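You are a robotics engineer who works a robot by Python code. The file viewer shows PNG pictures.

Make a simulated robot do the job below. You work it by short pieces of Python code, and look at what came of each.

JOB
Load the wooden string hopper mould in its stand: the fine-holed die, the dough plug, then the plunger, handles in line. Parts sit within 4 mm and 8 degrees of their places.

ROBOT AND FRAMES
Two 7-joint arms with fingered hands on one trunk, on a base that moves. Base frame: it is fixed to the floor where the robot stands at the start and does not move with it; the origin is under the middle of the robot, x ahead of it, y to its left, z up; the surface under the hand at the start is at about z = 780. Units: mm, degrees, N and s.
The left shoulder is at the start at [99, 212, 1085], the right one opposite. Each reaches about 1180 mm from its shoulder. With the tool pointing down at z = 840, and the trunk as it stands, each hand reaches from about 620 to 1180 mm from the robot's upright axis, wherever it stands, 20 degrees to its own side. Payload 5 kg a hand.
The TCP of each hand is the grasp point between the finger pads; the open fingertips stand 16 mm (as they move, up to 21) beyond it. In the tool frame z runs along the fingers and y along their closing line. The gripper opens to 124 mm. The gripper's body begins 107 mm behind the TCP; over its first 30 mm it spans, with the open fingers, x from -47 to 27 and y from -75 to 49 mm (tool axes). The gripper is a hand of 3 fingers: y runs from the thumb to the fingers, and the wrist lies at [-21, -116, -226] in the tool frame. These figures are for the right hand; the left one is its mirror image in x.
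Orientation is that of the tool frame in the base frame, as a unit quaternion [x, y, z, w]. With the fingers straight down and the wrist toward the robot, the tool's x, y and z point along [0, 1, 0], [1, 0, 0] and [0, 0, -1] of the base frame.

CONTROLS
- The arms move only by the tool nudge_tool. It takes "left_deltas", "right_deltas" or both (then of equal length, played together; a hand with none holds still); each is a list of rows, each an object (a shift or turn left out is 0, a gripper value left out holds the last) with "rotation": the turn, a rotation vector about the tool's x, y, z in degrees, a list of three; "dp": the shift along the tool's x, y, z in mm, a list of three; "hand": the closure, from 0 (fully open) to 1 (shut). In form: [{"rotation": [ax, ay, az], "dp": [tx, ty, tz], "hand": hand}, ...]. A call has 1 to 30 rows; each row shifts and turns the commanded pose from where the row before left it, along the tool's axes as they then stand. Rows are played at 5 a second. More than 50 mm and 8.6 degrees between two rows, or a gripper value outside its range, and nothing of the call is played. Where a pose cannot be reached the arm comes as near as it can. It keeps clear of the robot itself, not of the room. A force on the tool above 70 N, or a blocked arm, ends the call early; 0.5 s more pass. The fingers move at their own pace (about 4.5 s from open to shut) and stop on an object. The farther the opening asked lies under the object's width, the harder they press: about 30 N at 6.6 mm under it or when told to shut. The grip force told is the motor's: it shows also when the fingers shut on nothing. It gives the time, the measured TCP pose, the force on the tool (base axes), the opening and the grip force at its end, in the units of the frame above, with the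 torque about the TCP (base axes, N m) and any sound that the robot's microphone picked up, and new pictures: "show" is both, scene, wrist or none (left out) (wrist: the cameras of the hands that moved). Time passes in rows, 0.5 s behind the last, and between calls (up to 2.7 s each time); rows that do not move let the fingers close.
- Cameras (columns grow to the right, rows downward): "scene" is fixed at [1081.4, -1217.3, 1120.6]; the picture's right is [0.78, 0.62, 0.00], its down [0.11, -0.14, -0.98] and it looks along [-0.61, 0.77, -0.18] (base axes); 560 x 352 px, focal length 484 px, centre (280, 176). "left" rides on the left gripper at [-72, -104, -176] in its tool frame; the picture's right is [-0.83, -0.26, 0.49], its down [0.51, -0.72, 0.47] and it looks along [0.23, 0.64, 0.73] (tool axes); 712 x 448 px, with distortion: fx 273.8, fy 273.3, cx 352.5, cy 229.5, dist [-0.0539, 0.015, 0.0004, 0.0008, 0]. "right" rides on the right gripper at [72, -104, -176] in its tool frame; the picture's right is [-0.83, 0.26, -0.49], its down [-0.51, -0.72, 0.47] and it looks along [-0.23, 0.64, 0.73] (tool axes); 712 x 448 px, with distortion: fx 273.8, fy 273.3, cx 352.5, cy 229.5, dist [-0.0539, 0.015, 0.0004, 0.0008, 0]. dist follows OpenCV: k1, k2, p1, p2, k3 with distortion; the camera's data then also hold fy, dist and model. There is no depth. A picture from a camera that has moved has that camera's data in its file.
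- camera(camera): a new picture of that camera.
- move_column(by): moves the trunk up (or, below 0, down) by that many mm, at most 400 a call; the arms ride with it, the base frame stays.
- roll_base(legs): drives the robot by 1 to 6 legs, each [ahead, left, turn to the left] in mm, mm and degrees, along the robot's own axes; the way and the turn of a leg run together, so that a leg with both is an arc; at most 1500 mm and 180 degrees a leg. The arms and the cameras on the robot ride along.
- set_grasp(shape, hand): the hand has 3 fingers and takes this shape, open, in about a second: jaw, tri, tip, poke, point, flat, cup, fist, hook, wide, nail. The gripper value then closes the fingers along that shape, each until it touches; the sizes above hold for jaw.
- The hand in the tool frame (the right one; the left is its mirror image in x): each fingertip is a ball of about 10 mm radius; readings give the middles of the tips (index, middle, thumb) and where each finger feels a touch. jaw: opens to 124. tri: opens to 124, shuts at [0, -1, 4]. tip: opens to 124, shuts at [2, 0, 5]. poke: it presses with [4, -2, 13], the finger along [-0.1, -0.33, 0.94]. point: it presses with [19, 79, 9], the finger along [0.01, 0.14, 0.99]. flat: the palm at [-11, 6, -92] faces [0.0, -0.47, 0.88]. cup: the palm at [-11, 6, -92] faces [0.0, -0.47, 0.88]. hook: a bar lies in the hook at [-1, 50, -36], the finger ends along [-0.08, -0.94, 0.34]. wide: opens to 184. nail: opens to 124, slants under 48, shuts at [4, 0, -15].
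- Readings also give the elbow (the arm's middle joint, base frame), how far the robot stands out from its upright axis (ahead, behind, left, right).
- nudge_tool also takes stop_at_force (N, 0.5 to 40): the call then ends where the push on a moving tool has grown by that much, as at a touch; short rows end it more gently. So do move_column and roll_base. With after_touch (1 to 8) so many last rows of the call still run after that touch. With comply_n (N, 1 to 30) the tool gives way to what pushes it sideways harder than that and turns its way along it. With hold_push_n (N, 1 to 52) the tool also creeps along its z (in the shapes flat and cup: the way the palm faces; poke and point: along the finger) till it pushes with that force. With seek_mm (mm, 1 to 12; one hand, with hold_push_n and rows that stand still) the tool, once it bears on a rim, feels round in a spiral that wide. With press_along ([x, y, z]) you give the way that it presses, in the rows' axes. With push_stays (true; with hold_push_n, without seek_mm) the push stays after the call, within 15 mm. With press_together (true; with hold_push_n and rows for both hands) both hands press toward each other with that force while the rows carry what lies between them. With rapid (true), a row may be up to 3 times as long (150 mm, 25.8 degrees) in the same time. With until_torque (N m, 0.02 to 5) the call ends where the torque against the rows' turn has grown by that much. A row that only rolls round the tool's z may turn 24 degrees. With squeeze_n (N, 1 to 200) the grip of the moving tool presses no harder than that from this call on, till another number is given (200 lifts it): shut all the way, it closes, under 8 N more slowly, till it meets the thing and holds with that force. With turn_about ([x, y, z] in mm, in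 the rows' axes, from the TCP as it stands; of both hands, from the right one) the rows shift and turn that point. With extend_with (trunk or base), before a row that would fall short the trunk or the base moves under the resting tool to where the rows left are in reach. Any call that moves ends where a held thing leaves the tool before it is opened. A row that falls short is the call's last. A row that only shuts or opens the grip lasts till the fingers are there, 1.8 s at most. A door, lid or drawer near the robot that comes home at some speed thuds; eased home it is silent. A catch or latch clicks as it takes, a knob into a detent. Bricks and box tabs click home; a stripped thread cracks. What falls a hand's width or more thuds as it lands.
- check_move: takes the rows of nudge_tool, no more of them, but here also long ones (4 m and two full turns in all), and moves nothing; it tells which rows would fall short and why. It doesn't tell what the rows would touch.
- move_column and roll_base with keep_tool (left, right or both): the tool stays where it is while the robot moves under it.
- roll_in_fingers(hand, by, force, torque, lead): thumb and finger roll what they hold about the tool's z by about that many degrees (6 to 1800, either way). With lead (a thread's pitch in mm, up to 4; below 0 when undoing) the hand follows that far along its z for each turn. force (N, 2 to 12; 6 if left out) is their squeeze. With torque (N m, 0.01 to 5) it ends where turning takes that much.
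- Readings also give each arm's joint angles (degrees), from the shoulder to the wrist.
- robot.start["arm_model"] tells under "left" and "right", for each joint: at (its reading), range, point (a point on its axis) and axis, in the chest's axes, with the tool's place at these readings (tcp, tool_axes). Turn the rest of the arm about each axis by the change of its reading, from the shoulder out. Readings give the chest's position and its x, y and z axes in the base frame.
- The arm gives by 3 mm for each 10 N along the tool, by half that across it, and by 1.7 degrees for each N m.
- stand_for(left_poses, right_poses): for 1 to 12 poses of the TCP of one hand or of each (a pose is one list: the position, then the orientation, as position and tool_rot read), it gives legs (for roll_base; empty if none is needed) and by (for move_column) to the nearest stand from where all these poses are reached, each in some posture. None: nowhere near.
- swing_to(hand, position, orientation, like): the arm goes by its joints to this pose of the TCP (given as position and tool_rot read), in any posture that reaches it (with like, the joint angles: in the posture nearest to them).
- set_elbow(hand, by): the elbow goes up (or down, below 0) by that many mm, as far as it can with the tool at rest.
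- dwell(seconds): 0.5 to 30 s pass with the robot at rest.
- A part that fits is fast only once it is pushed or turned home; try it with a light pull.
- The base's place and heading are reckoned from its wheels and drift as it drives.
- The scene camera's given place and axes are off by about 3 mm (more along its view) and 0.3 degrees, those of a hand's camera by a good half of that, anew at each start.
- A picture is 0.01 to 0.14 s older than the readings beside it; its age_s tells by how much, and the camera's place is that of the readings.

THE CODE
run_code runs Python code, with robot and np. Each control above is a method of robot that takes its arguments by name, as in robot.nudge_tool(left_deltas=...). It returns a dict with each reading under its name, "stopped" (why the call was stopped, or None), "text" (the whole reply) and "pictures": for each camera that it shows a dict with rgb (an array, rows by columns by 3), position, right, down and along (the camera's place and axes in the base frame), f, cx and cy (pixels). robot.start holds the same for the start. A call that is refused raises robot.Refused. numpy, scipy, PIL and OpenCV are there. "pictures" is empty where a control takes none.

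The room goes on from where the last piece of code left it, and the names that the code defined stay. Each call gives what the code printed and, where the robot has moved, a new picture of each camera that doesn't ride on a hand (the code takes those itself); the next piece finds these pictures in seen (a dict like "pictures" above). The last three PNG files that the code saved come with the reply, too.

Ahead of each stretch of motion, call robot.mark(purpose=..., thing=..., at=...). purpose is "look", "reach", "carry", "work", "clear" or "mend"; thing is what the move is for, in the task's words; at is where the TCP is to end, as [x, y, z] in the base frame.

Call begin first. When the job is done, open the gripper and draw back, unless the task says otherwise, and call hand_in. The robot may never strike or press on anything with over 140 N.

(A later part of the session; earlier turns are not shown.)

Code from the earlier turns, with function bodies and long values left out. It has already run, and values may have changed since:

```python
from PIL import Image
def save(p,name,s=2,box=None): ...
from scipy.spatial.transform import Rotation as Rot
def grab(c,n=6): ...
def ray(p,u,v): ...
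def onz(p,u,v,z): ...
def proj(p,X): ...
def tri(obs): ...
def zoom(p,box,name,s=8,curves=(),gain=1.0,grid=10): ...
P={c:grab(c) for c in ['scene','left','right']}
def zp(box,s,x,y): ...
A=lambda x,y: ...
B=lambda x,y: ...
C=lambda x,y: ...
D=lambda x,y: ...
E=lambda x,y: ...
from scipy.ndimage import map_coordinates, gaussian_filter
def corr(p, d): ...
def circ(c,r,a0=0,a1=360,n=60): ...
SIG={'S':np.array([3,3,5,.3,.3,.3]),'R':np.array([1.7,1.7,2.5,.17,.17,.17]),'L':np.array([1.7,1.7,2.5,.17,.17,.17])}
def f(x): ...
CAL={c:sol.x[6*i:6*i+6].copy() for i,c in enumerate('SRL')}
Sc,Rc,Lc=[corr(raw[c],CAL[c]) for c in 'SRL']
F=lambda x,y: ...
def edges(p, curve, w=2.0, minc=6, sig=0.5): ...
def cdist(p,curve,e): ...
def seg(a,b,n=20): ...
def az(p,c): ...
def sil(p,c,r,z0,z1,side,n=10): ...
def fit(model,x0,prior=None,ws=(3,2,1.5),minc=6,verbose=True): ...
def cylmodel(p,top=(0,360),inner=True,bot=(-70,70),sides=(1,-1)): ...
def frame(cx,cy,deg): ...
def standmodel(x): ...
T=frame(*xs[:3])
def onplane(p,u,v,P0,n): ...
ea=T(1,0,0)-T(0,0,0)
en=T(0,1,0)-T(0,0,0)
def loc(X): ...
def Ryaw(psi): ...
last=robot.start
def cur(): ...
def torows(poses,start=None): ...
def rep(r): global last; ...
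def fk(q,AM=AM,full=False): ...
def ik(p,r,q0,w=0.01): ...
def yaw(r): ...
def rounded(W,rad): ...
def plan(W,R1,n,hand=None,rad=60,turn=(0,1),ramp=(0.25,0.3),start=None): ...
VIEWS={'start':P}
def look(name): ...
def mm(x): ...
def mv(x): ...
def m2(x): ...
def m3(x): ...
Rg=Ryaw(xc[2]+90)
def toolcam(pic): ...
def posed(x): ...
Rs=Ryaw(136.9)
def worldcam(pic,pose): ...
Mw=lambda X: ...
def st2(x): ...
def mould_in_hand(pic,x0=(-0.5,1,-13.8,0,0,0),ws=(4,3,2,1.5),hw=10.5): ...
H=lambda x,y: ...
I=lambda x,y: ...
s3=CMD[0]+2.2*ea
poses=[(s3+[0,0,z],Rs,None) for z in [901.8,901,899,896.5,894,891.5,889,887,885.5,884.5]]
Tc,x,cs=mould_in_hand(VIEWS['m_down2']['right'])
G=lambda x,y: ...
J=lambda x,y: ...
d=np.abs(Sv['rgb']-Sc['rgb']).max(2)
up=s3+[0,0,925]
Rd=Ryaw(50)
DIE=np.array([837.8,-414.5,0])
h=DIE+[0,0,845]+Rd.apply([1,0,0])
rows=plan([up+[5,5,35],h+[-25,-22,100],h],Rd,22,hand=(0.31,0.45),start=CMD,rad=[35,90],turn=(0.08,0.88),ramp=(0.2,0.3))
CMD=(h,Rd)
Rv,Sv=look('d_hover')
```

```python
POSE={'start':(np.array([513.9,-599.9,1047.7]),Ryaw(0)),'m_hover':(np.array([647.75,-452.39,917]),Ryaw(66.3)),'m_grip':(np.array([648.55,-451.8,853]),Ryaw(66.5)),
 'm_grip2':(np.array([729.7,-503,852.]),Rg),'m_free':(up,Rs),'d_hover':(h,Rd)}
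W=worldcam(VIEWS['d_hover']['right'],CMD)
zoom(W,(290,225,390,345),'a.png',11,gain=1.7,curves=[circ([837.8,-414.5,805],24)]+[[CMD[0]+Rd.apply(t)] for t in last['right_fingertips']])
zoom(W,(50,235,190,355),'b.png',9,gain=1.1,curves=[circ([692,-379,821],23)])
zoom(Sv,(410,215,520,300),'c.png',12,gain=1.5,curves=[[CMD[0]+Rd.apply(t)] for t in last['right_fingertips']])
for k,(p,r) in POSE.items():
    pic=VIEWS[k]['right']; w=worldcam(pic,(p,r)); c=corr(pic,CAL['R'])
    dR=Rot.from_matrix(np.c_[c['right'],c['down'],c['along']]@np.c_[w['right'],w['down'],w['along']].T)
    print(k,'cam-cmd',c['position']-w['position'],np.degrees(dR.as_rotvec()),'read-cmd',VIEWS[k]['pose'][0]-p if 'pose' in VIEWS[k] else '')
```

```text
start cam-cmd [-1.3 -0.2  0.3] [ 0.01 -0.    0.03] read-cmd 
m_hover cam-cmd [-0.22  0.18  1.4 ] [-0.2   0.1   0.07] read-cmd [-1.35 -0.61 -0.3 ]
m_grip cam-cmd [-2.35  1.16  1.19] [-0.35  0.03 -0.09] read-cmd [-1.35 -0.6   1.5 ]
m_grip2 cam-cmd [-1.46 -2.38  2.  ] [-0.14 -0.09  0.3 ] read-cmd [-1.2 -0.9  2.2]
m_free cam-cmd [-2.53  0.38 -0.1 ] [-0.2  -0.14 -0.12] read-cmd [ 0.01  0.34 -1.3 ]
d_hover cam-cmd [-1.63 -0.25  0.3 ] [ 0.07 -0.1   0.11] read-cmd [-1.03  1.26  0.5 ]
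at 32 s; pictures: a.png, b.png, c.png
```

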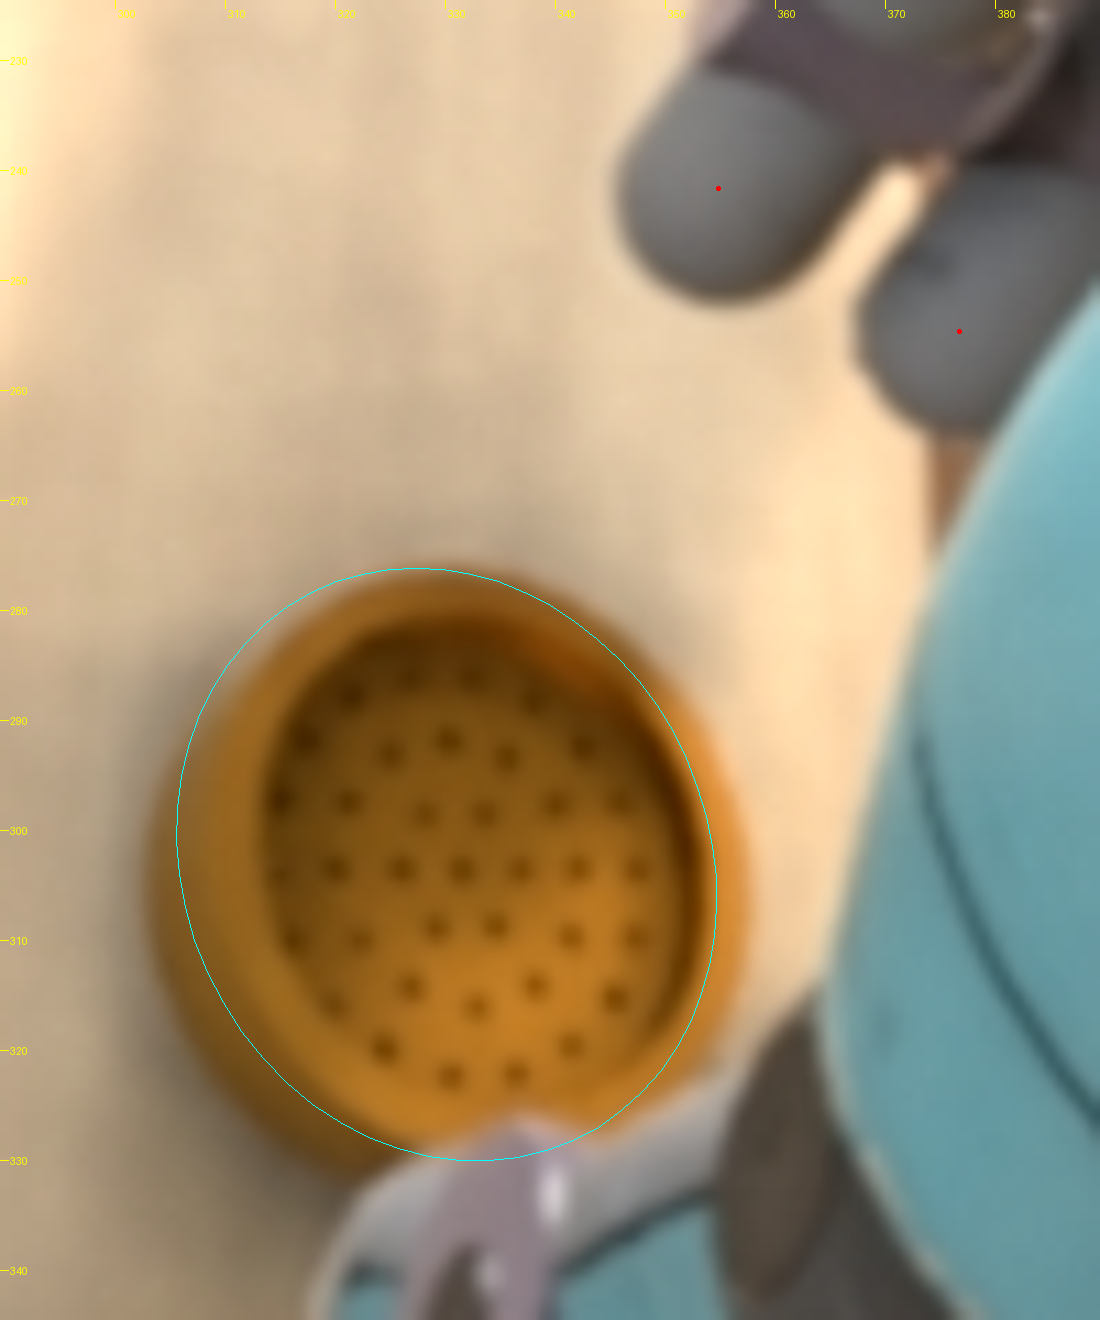

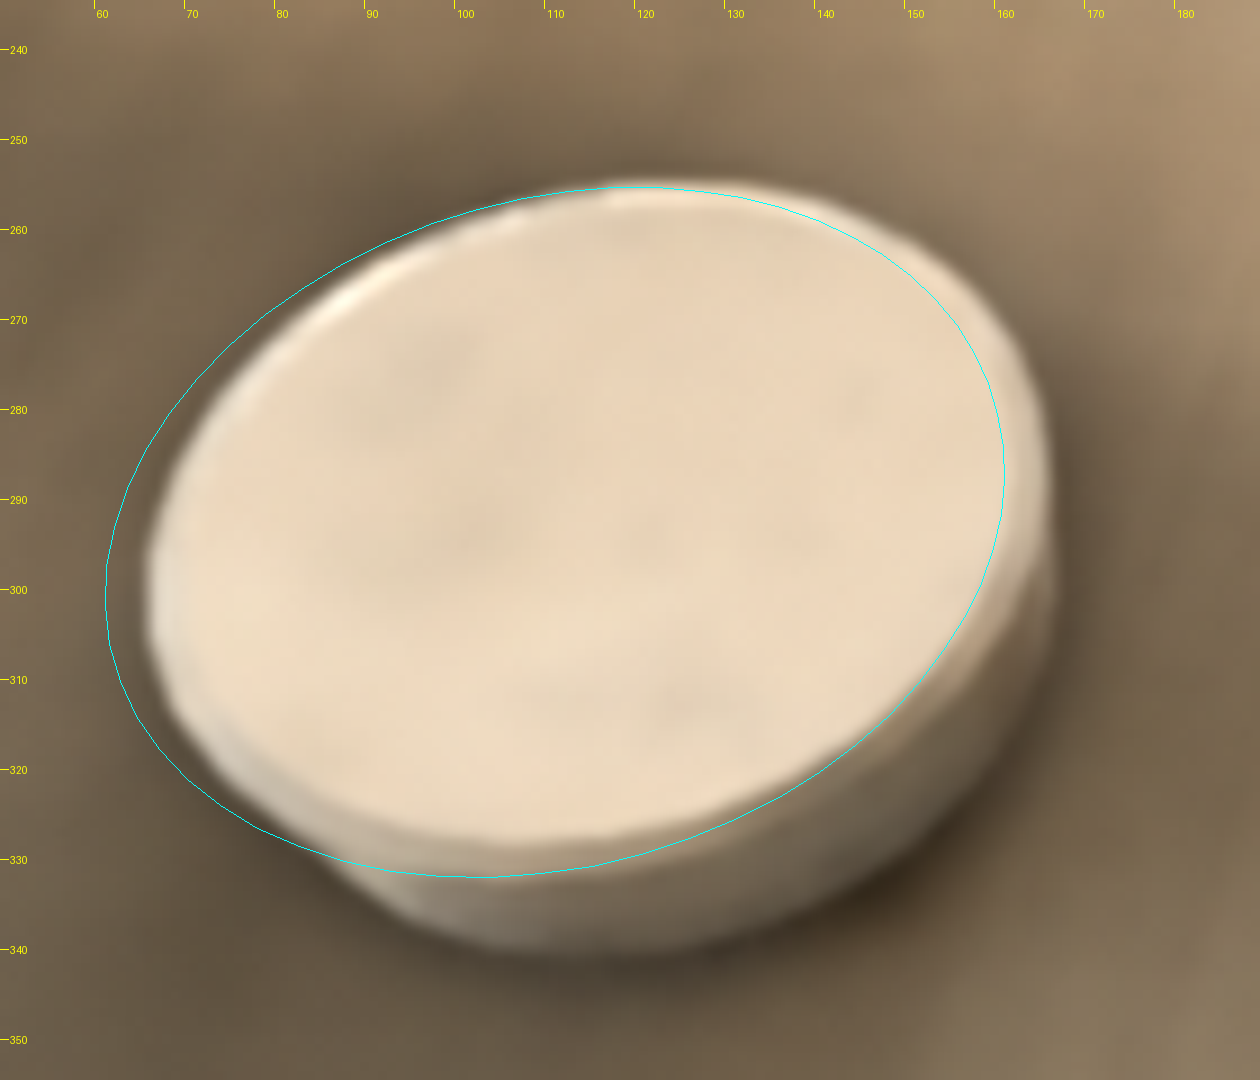

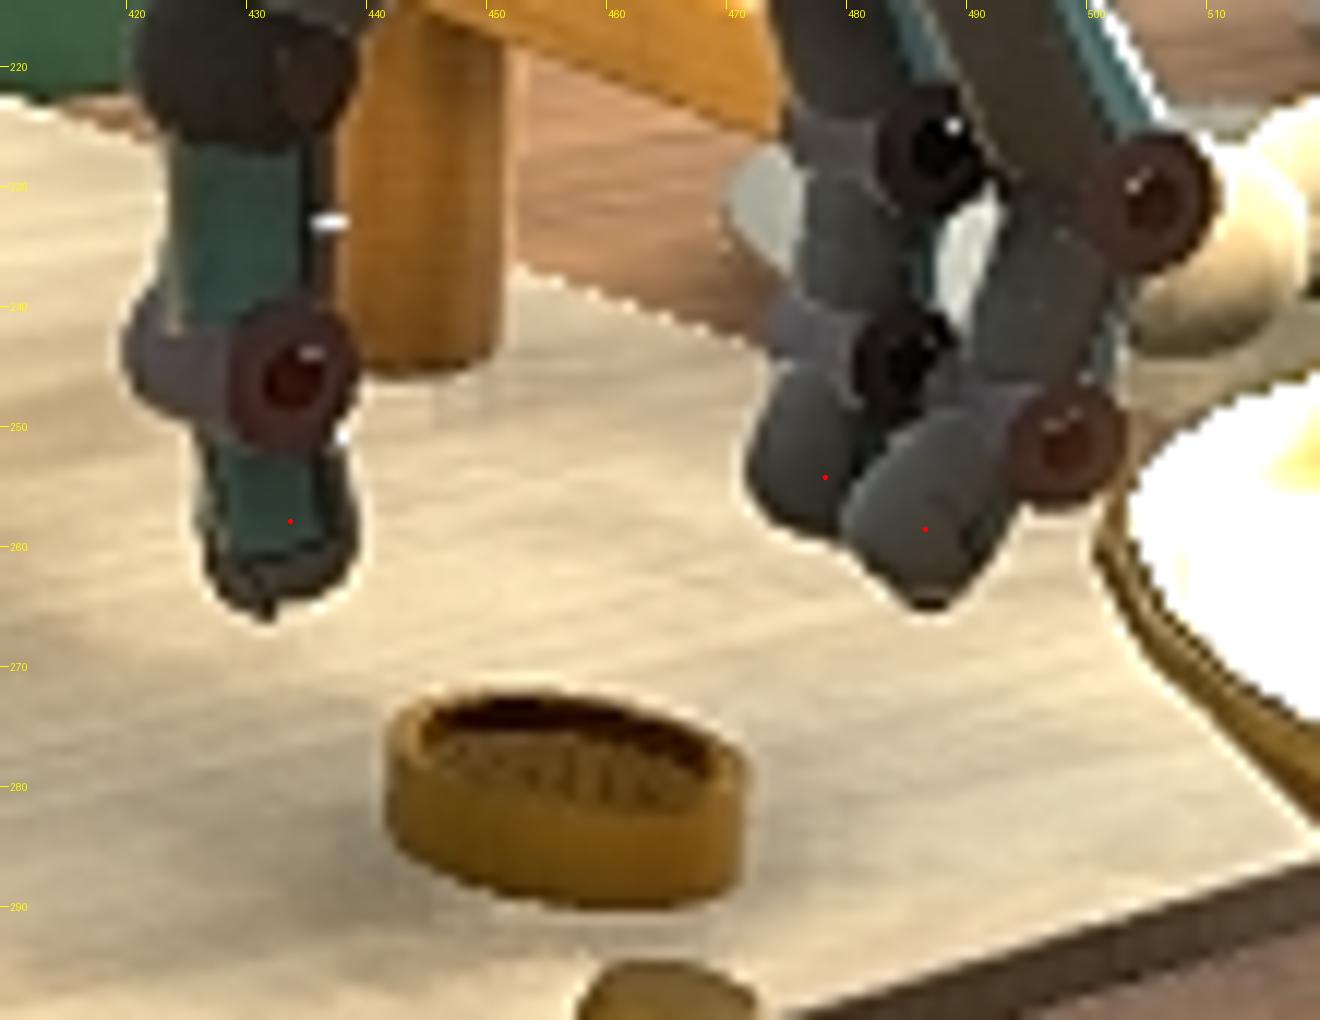

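```python
def wc(pic,pose,cal,d=np.zeros(6)):
    q=dict(pic); q['position']=np.array([72,-104,-176.]); q['right']=np.array([-0.8306,0.2608,-0.492]); q['down']=np.array([-0.506,-0.7215,0.4726]); q['along']=np.array([-0.232,0.6413,0.7314]); q=corr(q,cal)
    p=pose[0]+d[:3]; r=Rot.from_rotvec(np.radians(d[3:]))*pose[1]
    for k in('right','down','along'): q[k]=r.apply(q[k])
    q['position']=p+r.apply(q['position']); return q
par={'S':(CAL['S'],np.zeros(6),SIG['S']),'R':(CAL['R'],np.zeros(6),SIG['R']),'L':(CAL['L'],np.zeros(6),SIG['L']*1.2)}
for k in POSE: par[k]=(np.array([-1.2,0,0.5,0,0,0]),np.array([-1,0,0.5,0,0,0]),np.array([.7,.7,.7,.12,.12,.12]))
for k,v in dict(zb=[791],m1=[651,-453],m2=[729,-503.5],m3=[458.5,-745.5,903],mo=[75,36.2,24.6],die=[838.5,-414.5,14,24],plug=[692.5,-379,29.5,23],star=[598,-299.5,14,24],pl=[733,-205,23.5],bd=[708.9,-346.5,-23,199.5,199]).items():
    v=np.array(v,float); par[k]=(v,v,np.full(len(v),20.))
keys=list(par); idx=np.cumsum([0]+[len(par[k][0]) for k in keys])
un=lambda x:{k:x[idx[i]:idx[i+1]] for i,k in enumerate(keys)}
XP=np.concatenate([par[k][1] for k in keys]); XS=np.concatenate([par[k][2] for k in keys])
def cams(u):
    c={k:wc(VIEWS[k]['right'],POSE[k],u['R'],u[k]) for k in POSE}
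    for k in ['start','m_grip','m_over','d_hover']: c['S'+k]=corr(VIEWS[k]['scene'],u['S'])
    c['L']=corr(P['left'],u['L']); return c
def cyl(p,c,z0,z1,r,top=(90,270),bot=(-70,70),ri=None,ria=(0,360),sides=()):
    a=az(p,c); o=[]
    if top: o.append((p,circ([c[0],c[1],z1],r,a+top[0],a+top[1],24)))
    if bot: o.append((p,circ([c[0],c[1],z0],r,a+bot[0],a+bot[1],16)))
    if ri: o.append((p,circ([c[0],c[1],z1],ri,a+ria[0],a+ria[1],40)))
    for s in sides: o.append((p,sil(p,c,r,z0+3,z1-3,s,8)))
    return o
def big(x):
    u=un(x); c=cams(u); zb=u['zb'][0]; Hm,ro,ri=u['mo']; o=[]
    M=lambda p,m,z1,**k: cyl(c[p],u[m],z1-Hm,z1,ro,ri=ri,**k)
    O=lambda p,m,**k: cyl(c[p],u[m],zb,zb+u[m][2],u[m][3],**k)
    o+=M('Sstart','m1',zb+Hm,sides=(-1,))+M('start','m1',zb+Hm)+M('m_hover','m1',zb+Hm,top=(170,270),bot=(-35,60))
    o+=M('Sm_grip','m2',zb+Hm,sides=(-1,))+M('m_grip','m2',zb+Hm,top=(40,140),bot=(-10,70))+M('m_grip2','m2',zb+Hm,top=(190,270),bot=(-35,50),ria=(-165,20))
    o+=M('Sd_hover','m3',u['m3'][2],sides=(-1,1))+M('m_free','m3',u['m3'][2],top=(170,270),bot=(-35,60))
    o+=O('Sstart','die',sides=(1,-1))+O('d_hover','die',top=(100,270),bot=(-85,30))+O('start','die',top=None)+O('L','die',top=None)
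    o+=O('Sm_over','plug',bot=None)+O('start','plug',bot=(-70,30))+O('L','plug')+O('m_hover','plug',bot=None)+O('m_grip2','plug')+O('d_hover','plug')
    for v in ['start','m_hover','m_grip']: o+=O(v,'star',top=(0,360),bot=None)
    for v in ['Sstart','start','m_hover','m_grip','m_grip2','d_hover']: o+=cyl(c[v],u['pl'],zb,zb+45,u['pl'][2],top=None,sides=(1,-1))
    b=u['bd']; Tb=frame(*b[:3]); hl,hw=b[3:]
    e=lambda v,a0,b0,a1,b1:[(c[v],seg(Tb(a0,b0,zb),Tb(a1,b1,zb),16))]
    o+=e('start',-hl,190,-hl,-60)+e('m_hover',-hl,190,-hl,-150)+e('m_grip',-hl,190,-hl,-150)+e('m_grip2',-hl,20,-hl,-150)
    o+=e('start',hl,190,hl,-190)+e('L',hl,100,hl,-190)+e('d_hover',hl,-190,hl,-120)+e('d_hover',hl,110,hl,180)+e('m_hover',hl,130,hl,190)+e('m_grip2',hl,160,hl,195)
    o+=e('start',-190,hw,190,hw)+e('m_hover',-190,hw,120,hw)+e('m_grip',-190,hw,120,hw)+e('m_grip2',-170,hw,190,hw)+e('L',-190,-hw,190,-hw)
    return o
import time; t0=time.time()
XB=fit(big,np.concatenate([par[k][0] for k in keys]),prior=lambda x:(x-XP)/XS*2.5,ws=(3,2,1.5),verbose=False); print(time.time()-t0)
U=un(XB)
for k in U: print(k,U[k])
cc=cams(U); mdl=big(XB)
for k in cc:
    rr=np.concatenate([cdist(p,c,e) for p,c in mdl if p['rgb'] is cc[k]['rgb'] for e in [edges(p,c,1.5)] if len(e)]); print(k,len(rr),rr.std().round(2),end='; ')
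zoom(cc['d_hover'],(40,30,400,400),'a.png',4,gain=1.4,curves=[c for p,c in mdl if p['rgb'] is cc['d_hover']['rgb']])
zoom(cc['m_free'],(170,200,400,400),'b.png',6,gain=1.7,curves=[c for p,c in mdl if p['rgb'] is cc['m_free']['rgb']])
```

```text
24.649630069732666
S [-2.5  -2.26 -1.71 -0.09  0.55  0.07]
R [-0.82 -0.27  1.59 -0.04 -0.2  -0.02]
L [-1.78  2.05 -0.28  0.02 -0.03  0.06]
start [-0.48 -0.08  0.39 -0.06 -0.06  0.06]
m_hover [-0.73 -0.42  0.36 -0.1   0.04 -0.01]
m_grip [-1.22  0.07  0.86 -0.16  0.08 -0.16]
m_grip2 [-1.39 -0.15  1.38  0.01  0.04  0.24]
m_free [-0.93  0.03  0.44  0.01 -0.01 -0.  ]
d_hover [-1.01  1.4  -0.55  0.05 -0.06 -0.03]
zb [790.28]
m1 [ 650.56 -452.56]
m2 [ 728.32 -503.12]
m3 [ 457.63 -746.17  904.36]
mo [75.3  35.91 24.41]
die [ 838.41 -413.74   12.92   24.34]
plug [ 692.31 -377.75   30.22   22.96]
star [ 597.19 -300.69   14.2    22.18]
pl [ 733.89 -203.69   23.9 ]
bd [ 708.36 -344.52  -23.18  199.41  200.86]
start 232 0.23; m_hover 201 0.29; m_grip 159 0.3; m_grip2 194 0.21; m_free 78 0.22; d_hover 129 0.32; Sstart 168 0.31; Sm_grip 82 0.31; Sm_over 24 0.23; Sd_hover 92 0.35; L 79 0.21;
at 32 s; pictures: a.png, b.png
```

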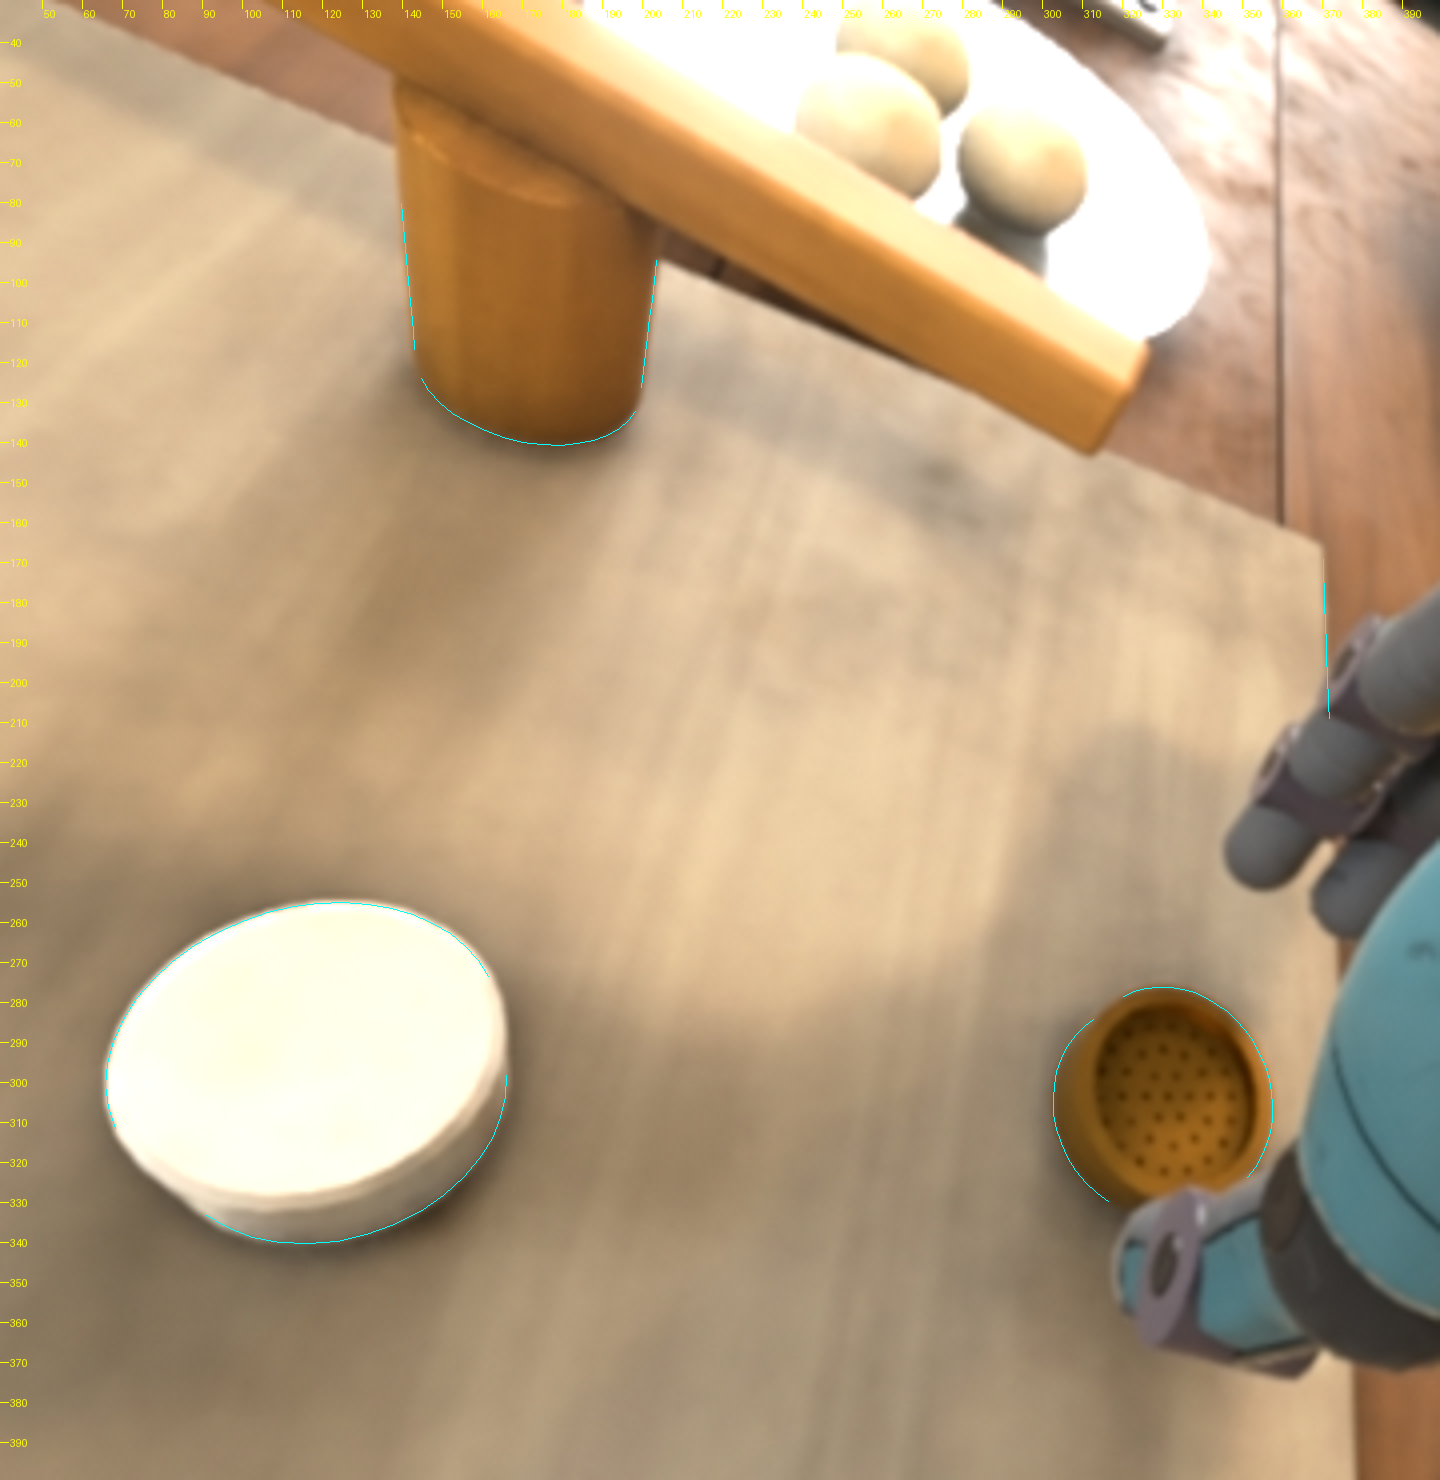

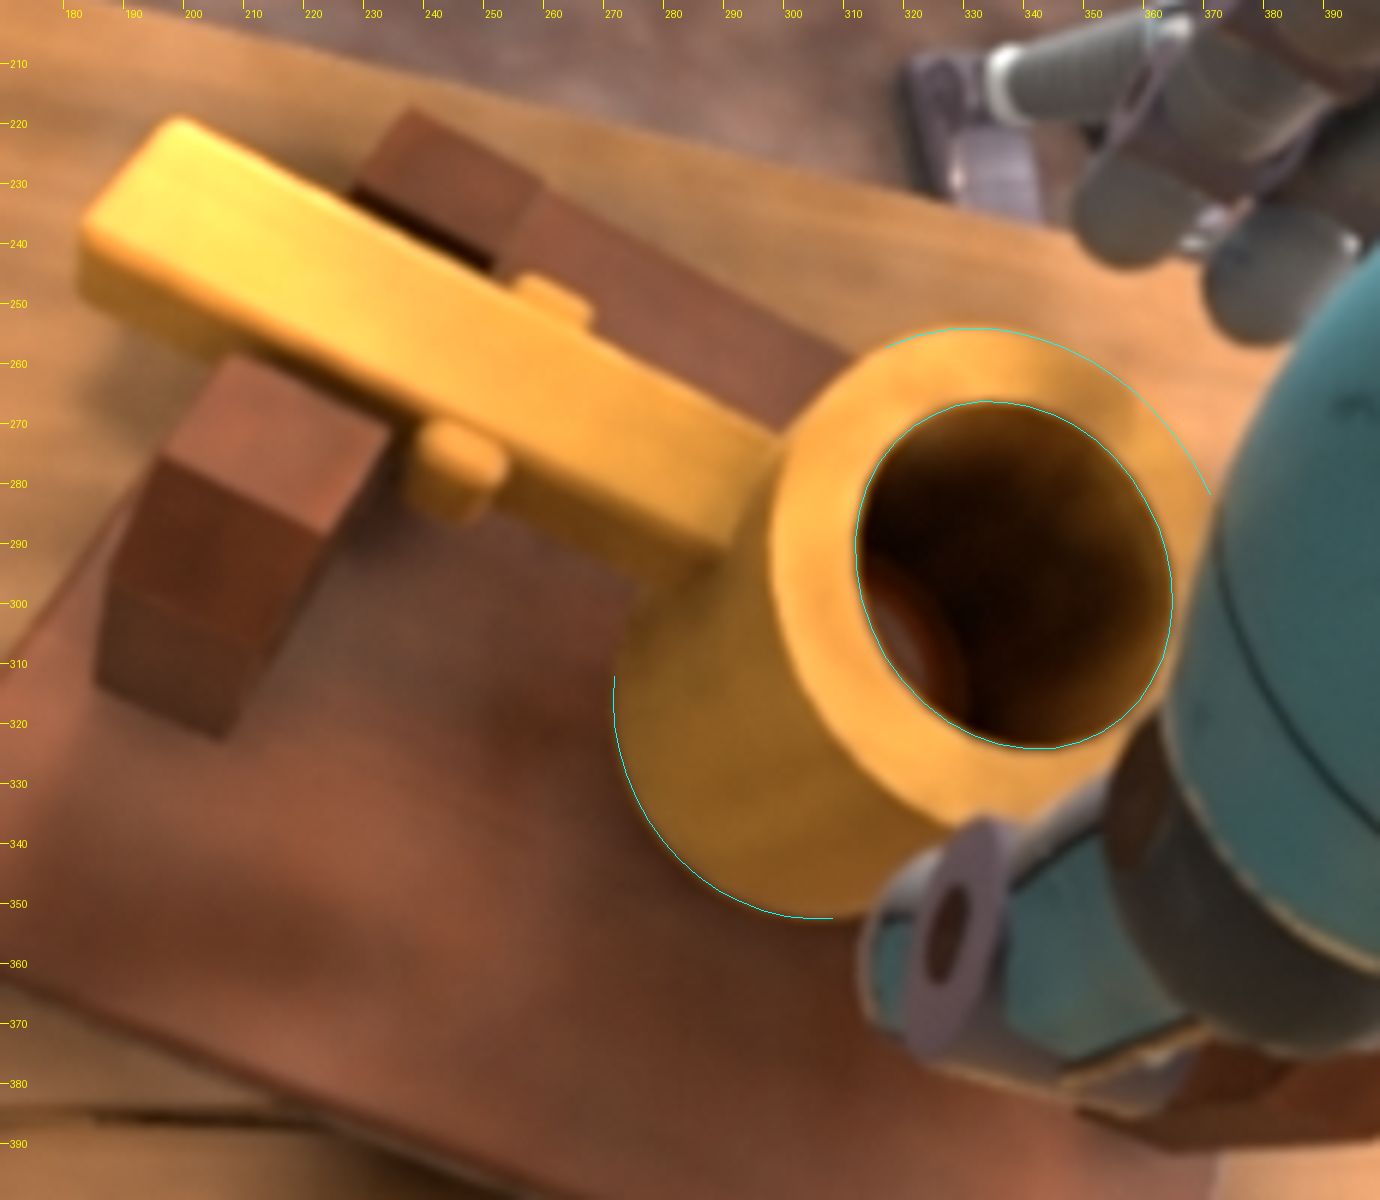

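```python
CAL['R']=U['R'].copy(); CAL['S']=U['S'].copy()
gd=np.array([838.3,-414.1,808.7])
robot.mark(purpose='reach',thing='fine-holed die',at=gd.tolist())
rep(robot.nudge_tool(right_deltas=plan([gd],Rd,6,hand=(0.45,0.56),start=CMD,ramp=(0.2,0.6)))); CMD=(gd,Rd)
Rv,Sv=look('d_low'); POSE['d_low']=CMD
Tc=toolcam(VIEWS['d_low']['right'])
def die_in_hand(pic,x0,sig=(3,3,1.5,3,3),ws=(3,2,1.5),top=(50,150),bot=(-70,35)):
    Tc=toolcam(pic); x0=np.array(x0,float)
    def m(x):
        F=posed(np.r_[x,0]); return [(Tc,F(c)) for c in [circ([0,0,0],24.3,*top,40),circ([0,0,13],24.3,*bot,40)]]
    x=fit(m,x0,prior=lambda x:(x-x0)/sig,ws=ws,minc=3); return Tc,x,[c for _,c in m(x)]
Tc,x,cs=die_in_hand(VIEWS['d_low']['right'],[-1.5,0,5,0,0],sig=(3,3,.3,.01,.01))
zoom(Tc,(300,225,400,345),'a.png',10,gain=1.7,curves=cs+[[t] for t in last['right_fingertips']])
zoom(Sv,(420,245,500,300),'c.png',16,gain=1.6,curves=[[CMD[0]+U['d_hover'][:3]+Rd.apply(t)] for t in last['right_fingertips']])
```

```text
max step 10.0 0.0
t 33.8 stop None pos [ 837.5 -414.2  809.3] yaw 50.12 z [0.0, 0.0, -1.0]
   right_contact_force [-0.4, 0.7, -0.3]
   right_ft_torque [0.02, 0.0, 0.01]
   right_grip_width 54.5
   right_grip_force 0.2
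   right_shape jaw
   right_fingertips [[7.9, 35.9, 5.5], [-15.4, 38.0, 5.3], [0.6, -37.2, 4.3]]
   right_joint angles [-16.8, 137.6, 14.8, 80.9, -0.3, 35.0, 100.5]
   right_elbow [409.5, -525.8, 1275.7]
   right joints allow a turn about the tool's z of [30.0, -120.0]
fit [-1.51 -0.22  3.89 -0.   -0.  ] rms px 0.41 [29, 39]
at 34 s; pictures: scene, a.png, c.png
```

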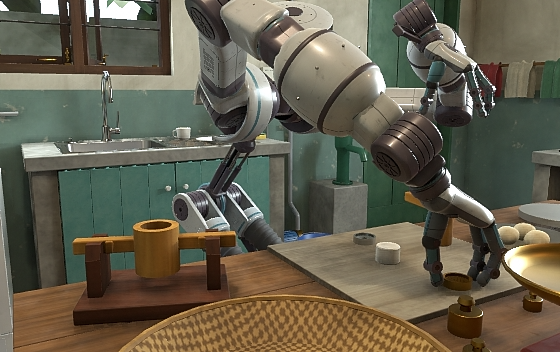

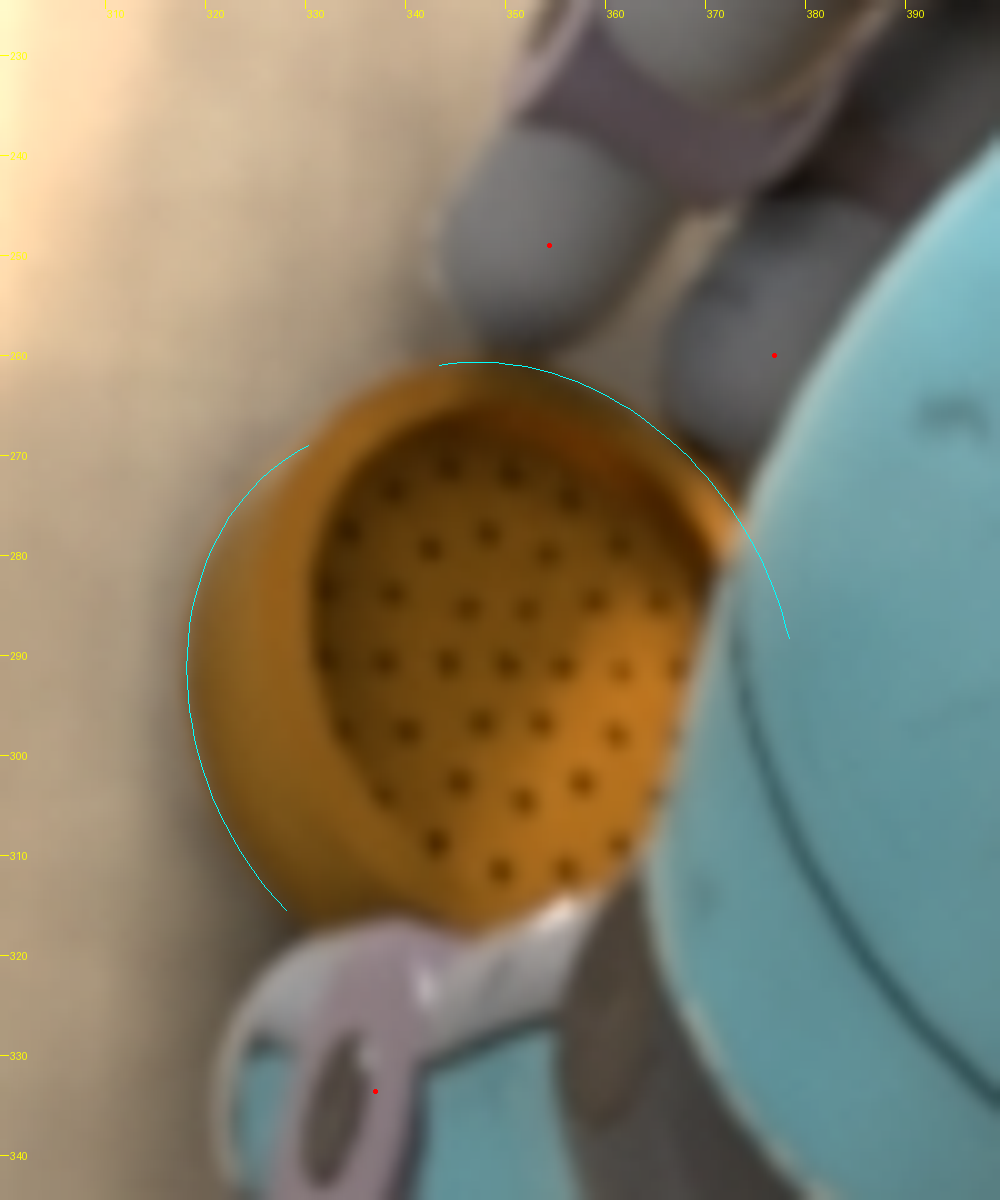

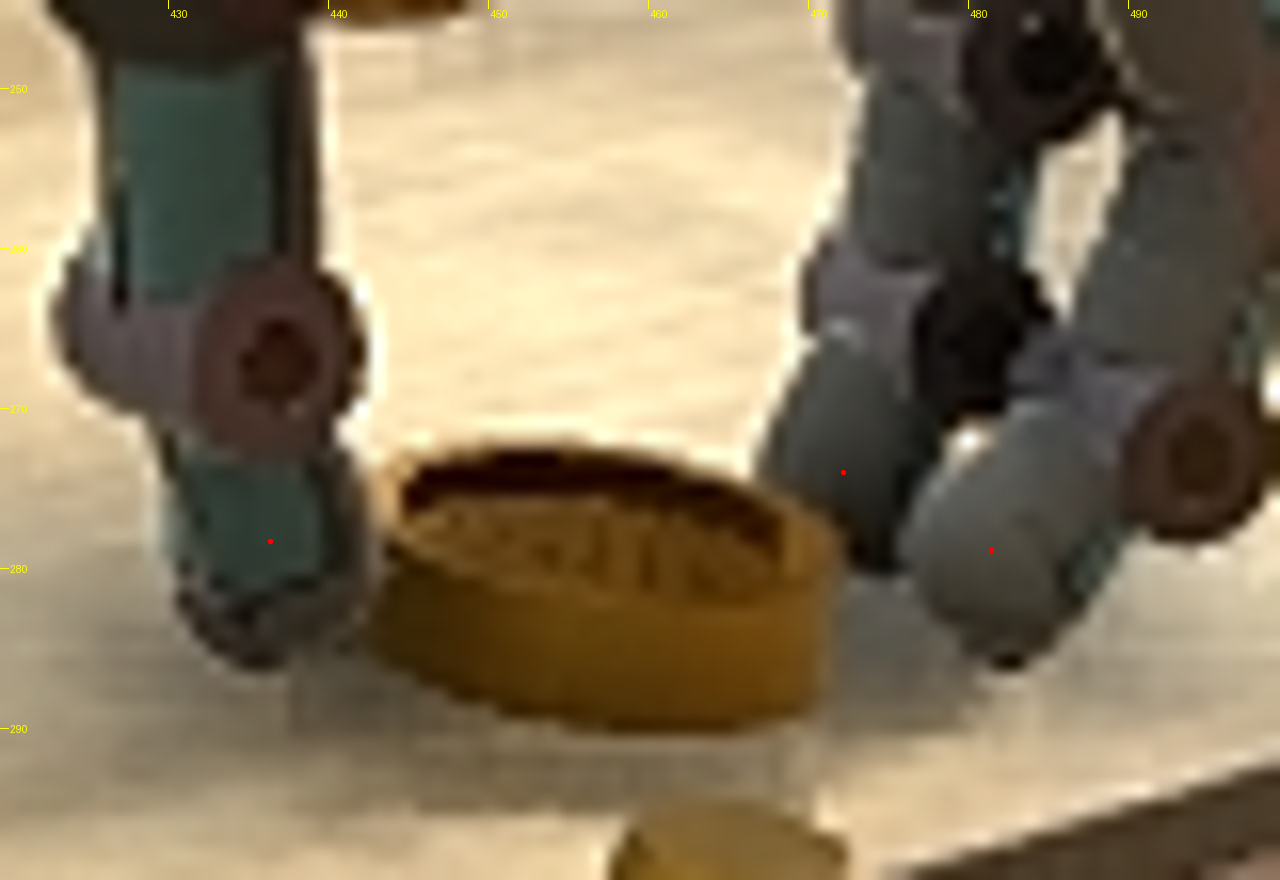

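```python
K=lambda x,y: zp((420,245),16,x,y)
p0=CMD[0]+U['d_hover'][:3]; ex=Rd.apply([1,0,0])
tl=lambda uv,xx,p0=p0: Rd.inv().apply(onplane(Sv,*uv,p0+ex*xx,ex)-p0)
print('middle nail',tl(K(1008,671),-15.3),'middle pad',tl(K(895,548),-15.3),'index nail',tl(K(880,576),8.5),'thumb nail',tl(K(258,669),0),'thumb pad bottom',tl(K(320,640),0))
print('die near bottom',tl(K(640,731),-25.8),'near top',tl(K(650,617),-25.8),'far top',tl(K(575,437),22.8))
K2=lambda x,y: zp((410,215),12,x,y); p1=h+U['d_hover'][:3]
print('hover: middle nail',tl(K2(930,611),-15.3,p1),'thumb nail',tl(K2(265,620),0,p1))
def dm(x): return cyl(Sv,x,x[2],x[2]+x[3],24.3,top=(100,260),bot=(-60,70),sides=(1,))+[(Sv,circ([x[0],x[1],x[2]+x[3]],24.3,az(Sv,x)-60,az(Sv,x)+10,20))]
xx=fit(dm,[838.4,-413.7,790.3,13.5],prior=lambda x:(x[:2]-[838.4,-413.7])/0.3,minc=3)
zoom(Sv,(420,260,500,300),'c.png',16,gain=2.4,curves=[c for _,c in dm(xx)])
```

```text
middle nail [-15.3   41.23  19.25] middle pad [-15.3   26.48   4.09] index nail [ 8.5  41.75 18.21] thumb nail [  0.   -38.09  18.35] thumb pad bottom [  0.   -30.99  15.7 ]
die near bottom [-25.8   -9.23  16.97] near top [-25.8   -9.01   4.41] far top [22.8  12.56  5.23]
hover: middle nail [-15.3   48.1   18.65] thumb nail [ -0.   -46.66  18.16]
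fit [ 838.33 -413.68  789.81   13.6 ] rms px 0.5 [23, 16, 8, 16]
at 34 s; pictures: c.png
```

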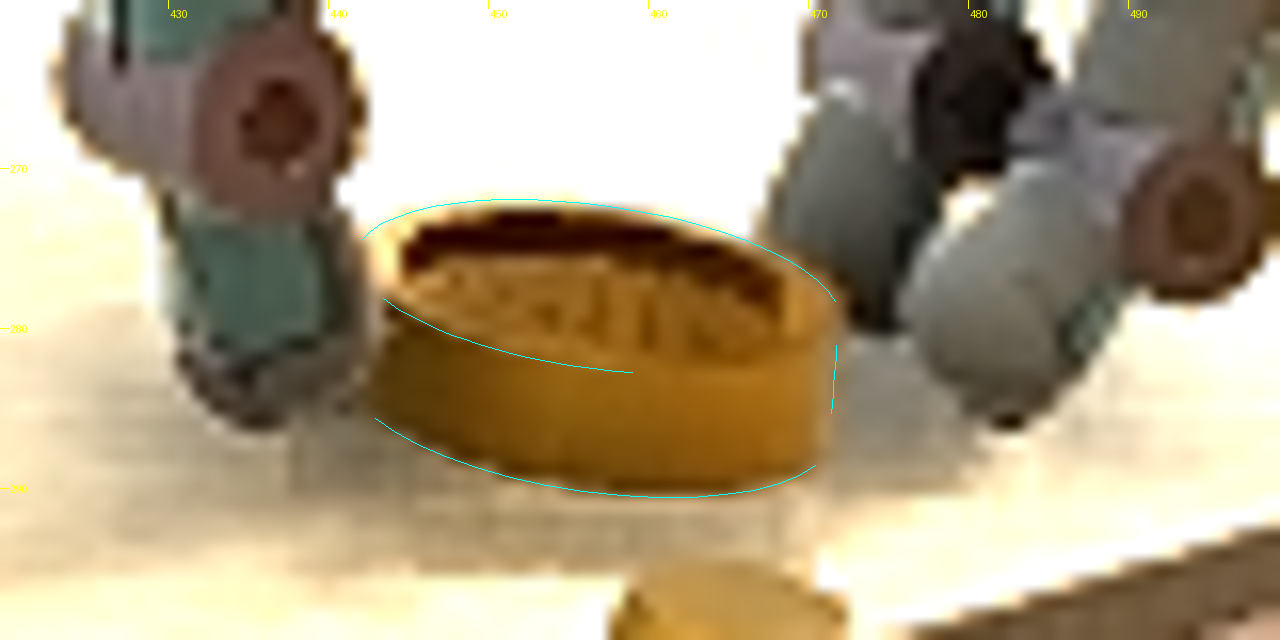

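```python
rep(robot.nudge_tool(right_deltas=[{'hand':0.69},{'hand':0.69}],squeeze_n=5))
Rv,Sv=look('d_grip')
Tc,x,cs=die_in_hand(VIEWS['d_grip']['right'],[-1.5,0,4.5,0,0],sig=(3,3,.3,.01,.01))
zoom(Tc,(300,225,400,345),'a.png',10,gain=1.7,curves=cs+[[t] for t in last['right_fingertips']])
zoom(Sv,(420,245,500,300),'c.png',16,gain=1.6)
```

```text
t 35.0 stop None pos [ 837.7 -414.1  809.4] yaw 50.01 z [0.0026, 0.0012, -1.0]
   left_mean force [-0.12, 0.11, 0.17]
   right_contact_force [0.6, 0.0, -0.5]
   right_mean force [-0.05, 0.08, -0.06]
   right_ft_torque [0.02, 0.02, 0.01]
   right_grip_width 42.7
   right_grip_force 4.8
   right_shape jaw
   right_fingertips [[8.1, 30.1, 5.0], [-15.7, 30.5, 4.8], [0.3, -32.1, 2.9]]
   right_touch [[6.5, 22.7, 5.1], [-10.8, 21.9, 5.1], [-1.0, -23.1, 2.0]]
   right_joint angles [-16.8, 137.6, 14.8, 81.0, -0.3, 35.0, 100.5]
   right_elbow [409.5, -525.8, 1275.7]
   right joints allow a turn about the tool's z of [30.0, -120.0]
fit [-1.89  0.34  4.51  0.   -0.  ] rms px 0.5 [29, 40]
at 35 s; pictures: scene, a.png, c.png
```

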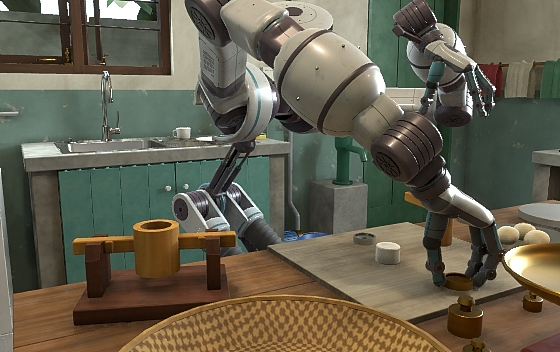

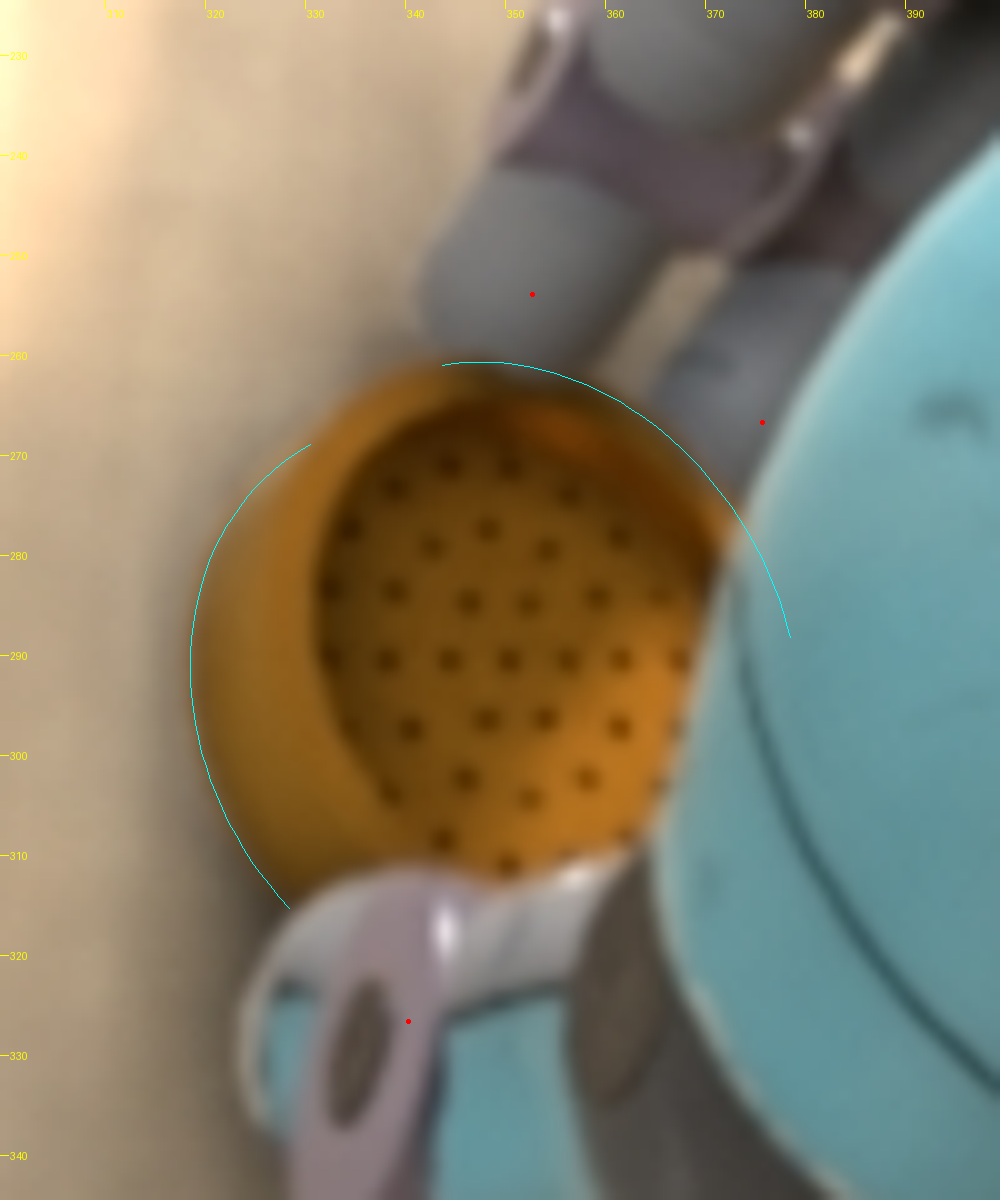

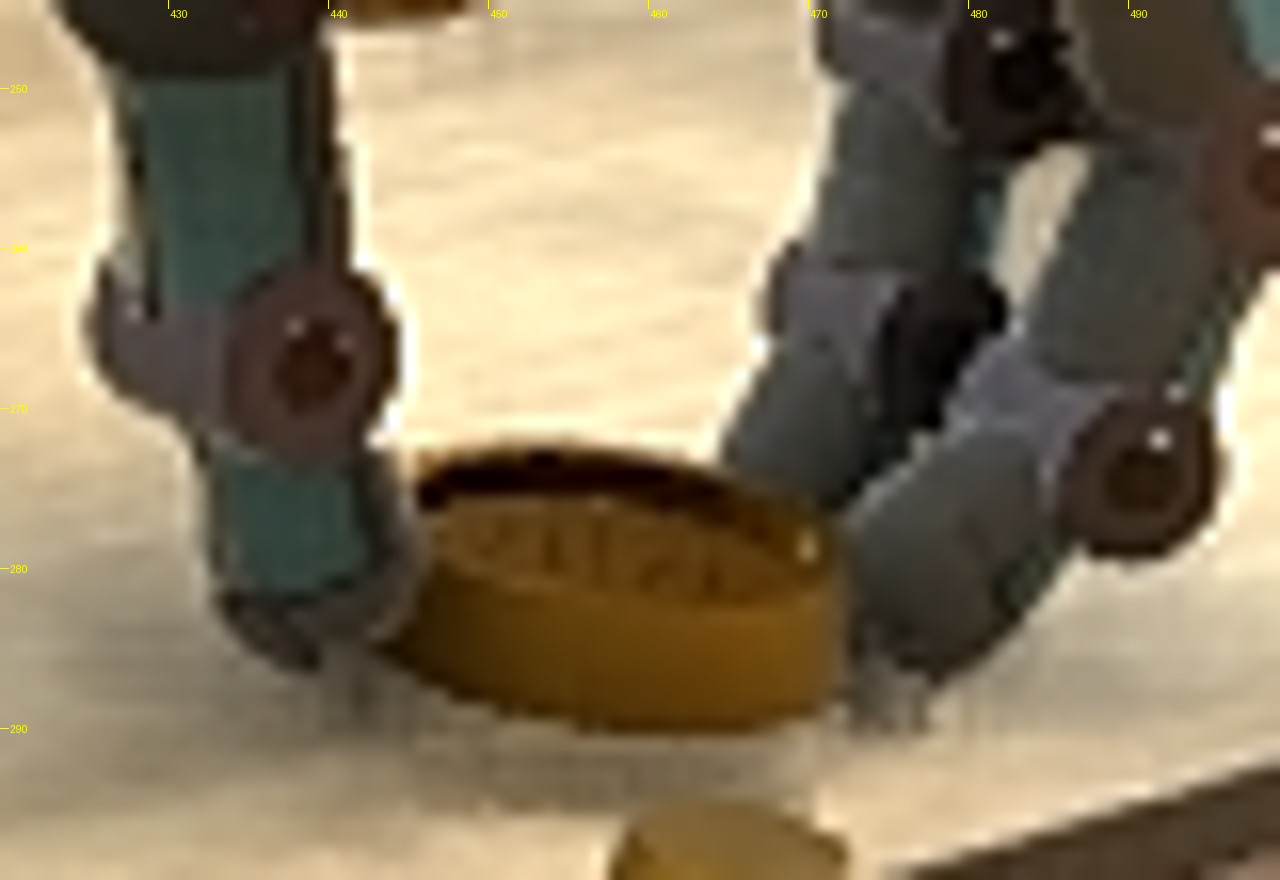

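```python
robot.mark(purpose='carry',thing='fine-holed die',at=[457,-745,920])
g2=gd+[0,0,24]
rep(robot.nudge_tool(right_deltas=plan([g2],Rd,4,start=CMD,ramp=(0.5,0.2)))); CMD=(g2,Rd)
Rv,Sv=look('d_lift')
def holes(pic,guess):
    im=np.array(pic['rgb'],float)[...,0]; dog=gaussian_filter(im,2.2)-gaussian_filter(im,0.6); out=[]
    for u,v in guess:
        for it in range(6):
            yy,xx=np.mgrid[-2:2.01:.25,-2:2.01:.25]; w=np.clip(map_coordinates(dog,[v+yy,u+xx],order=1),0,None)**2*(xx**2+yy**2<=4)
            if w.sum()>0: u+= (w*xx).sum()/w.sum(); v+=(w*yy).sum()/w.sum()
        out.append((u,v))
    return np.array(out)
Hg=[zp((300,225),10,*xy) for xy in [(510,660),(448,660),(567,661),(470,601),(529,603),(487,720),(546,719),(386,661),(622,660),(394,591),(432,546),(488,529),(548,550),(598,597),(620,727),(588,778),(529,798),(461,779),(410,728)]]
H0=holes(VIEWS['d_grip']['right'],Hg); H1=holes(VIEWS['d_lift']['right'],H0)
print(H0.mean(0),(H1-H0).mean(0),(H1-H0).std(0))
Tc,x,cs=die_in_hand(VIEWS['d_lift']['right'],[-1.9,0.3,4.5,0,0],sig=(3,3,.3,.01,.01))
zoom(Tc,(300,225,400,345),'a.png',10,gain=1.7,curves=cs)
zoom(Sv,(420,235,500,290),'c.png',16,gain=1.6)
```

```text
max step 9.1 0.0
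t 36.2 stop None pos [ 837.8 -413.3  832.5] yaw 50.12 z [0.0014, 0.0038, -1.0]
   right_contact_force [-0.4, -0.5, -1.8]
   right_ft_torque [0.02, 0.01, -0.01]
   right_grip_width 42.6
   right_grip_force 5.3
   right_shape jaw
   right_fingertips [[8.1, 30.1, 5.0], [-15.7, 30.5, 4.8], [0.3, -32.1, 2.9]]
   right_touch [[5.5, 22.3, 5.0], [-10.3, 21.3, 4.9], [-1.6, -23.1, 3.0]]
   right_joint angles [-14.4, 138.2, 13.8, 81.2, -0.4, 36.4, 101.6]
   right_elbow [401.0, -525.3, 1290.4]
   right joints allow a turn about the tool's z of [30.0, -120.0]
[350.25 290.73] [-0.13  0.06] [0.07 0.12]
fit [-1.86  0.45  4.74  0.   -0.  ] rms px 0.46 [29, 37]
at 36 s; pictures: scene, a.png, c.png
```

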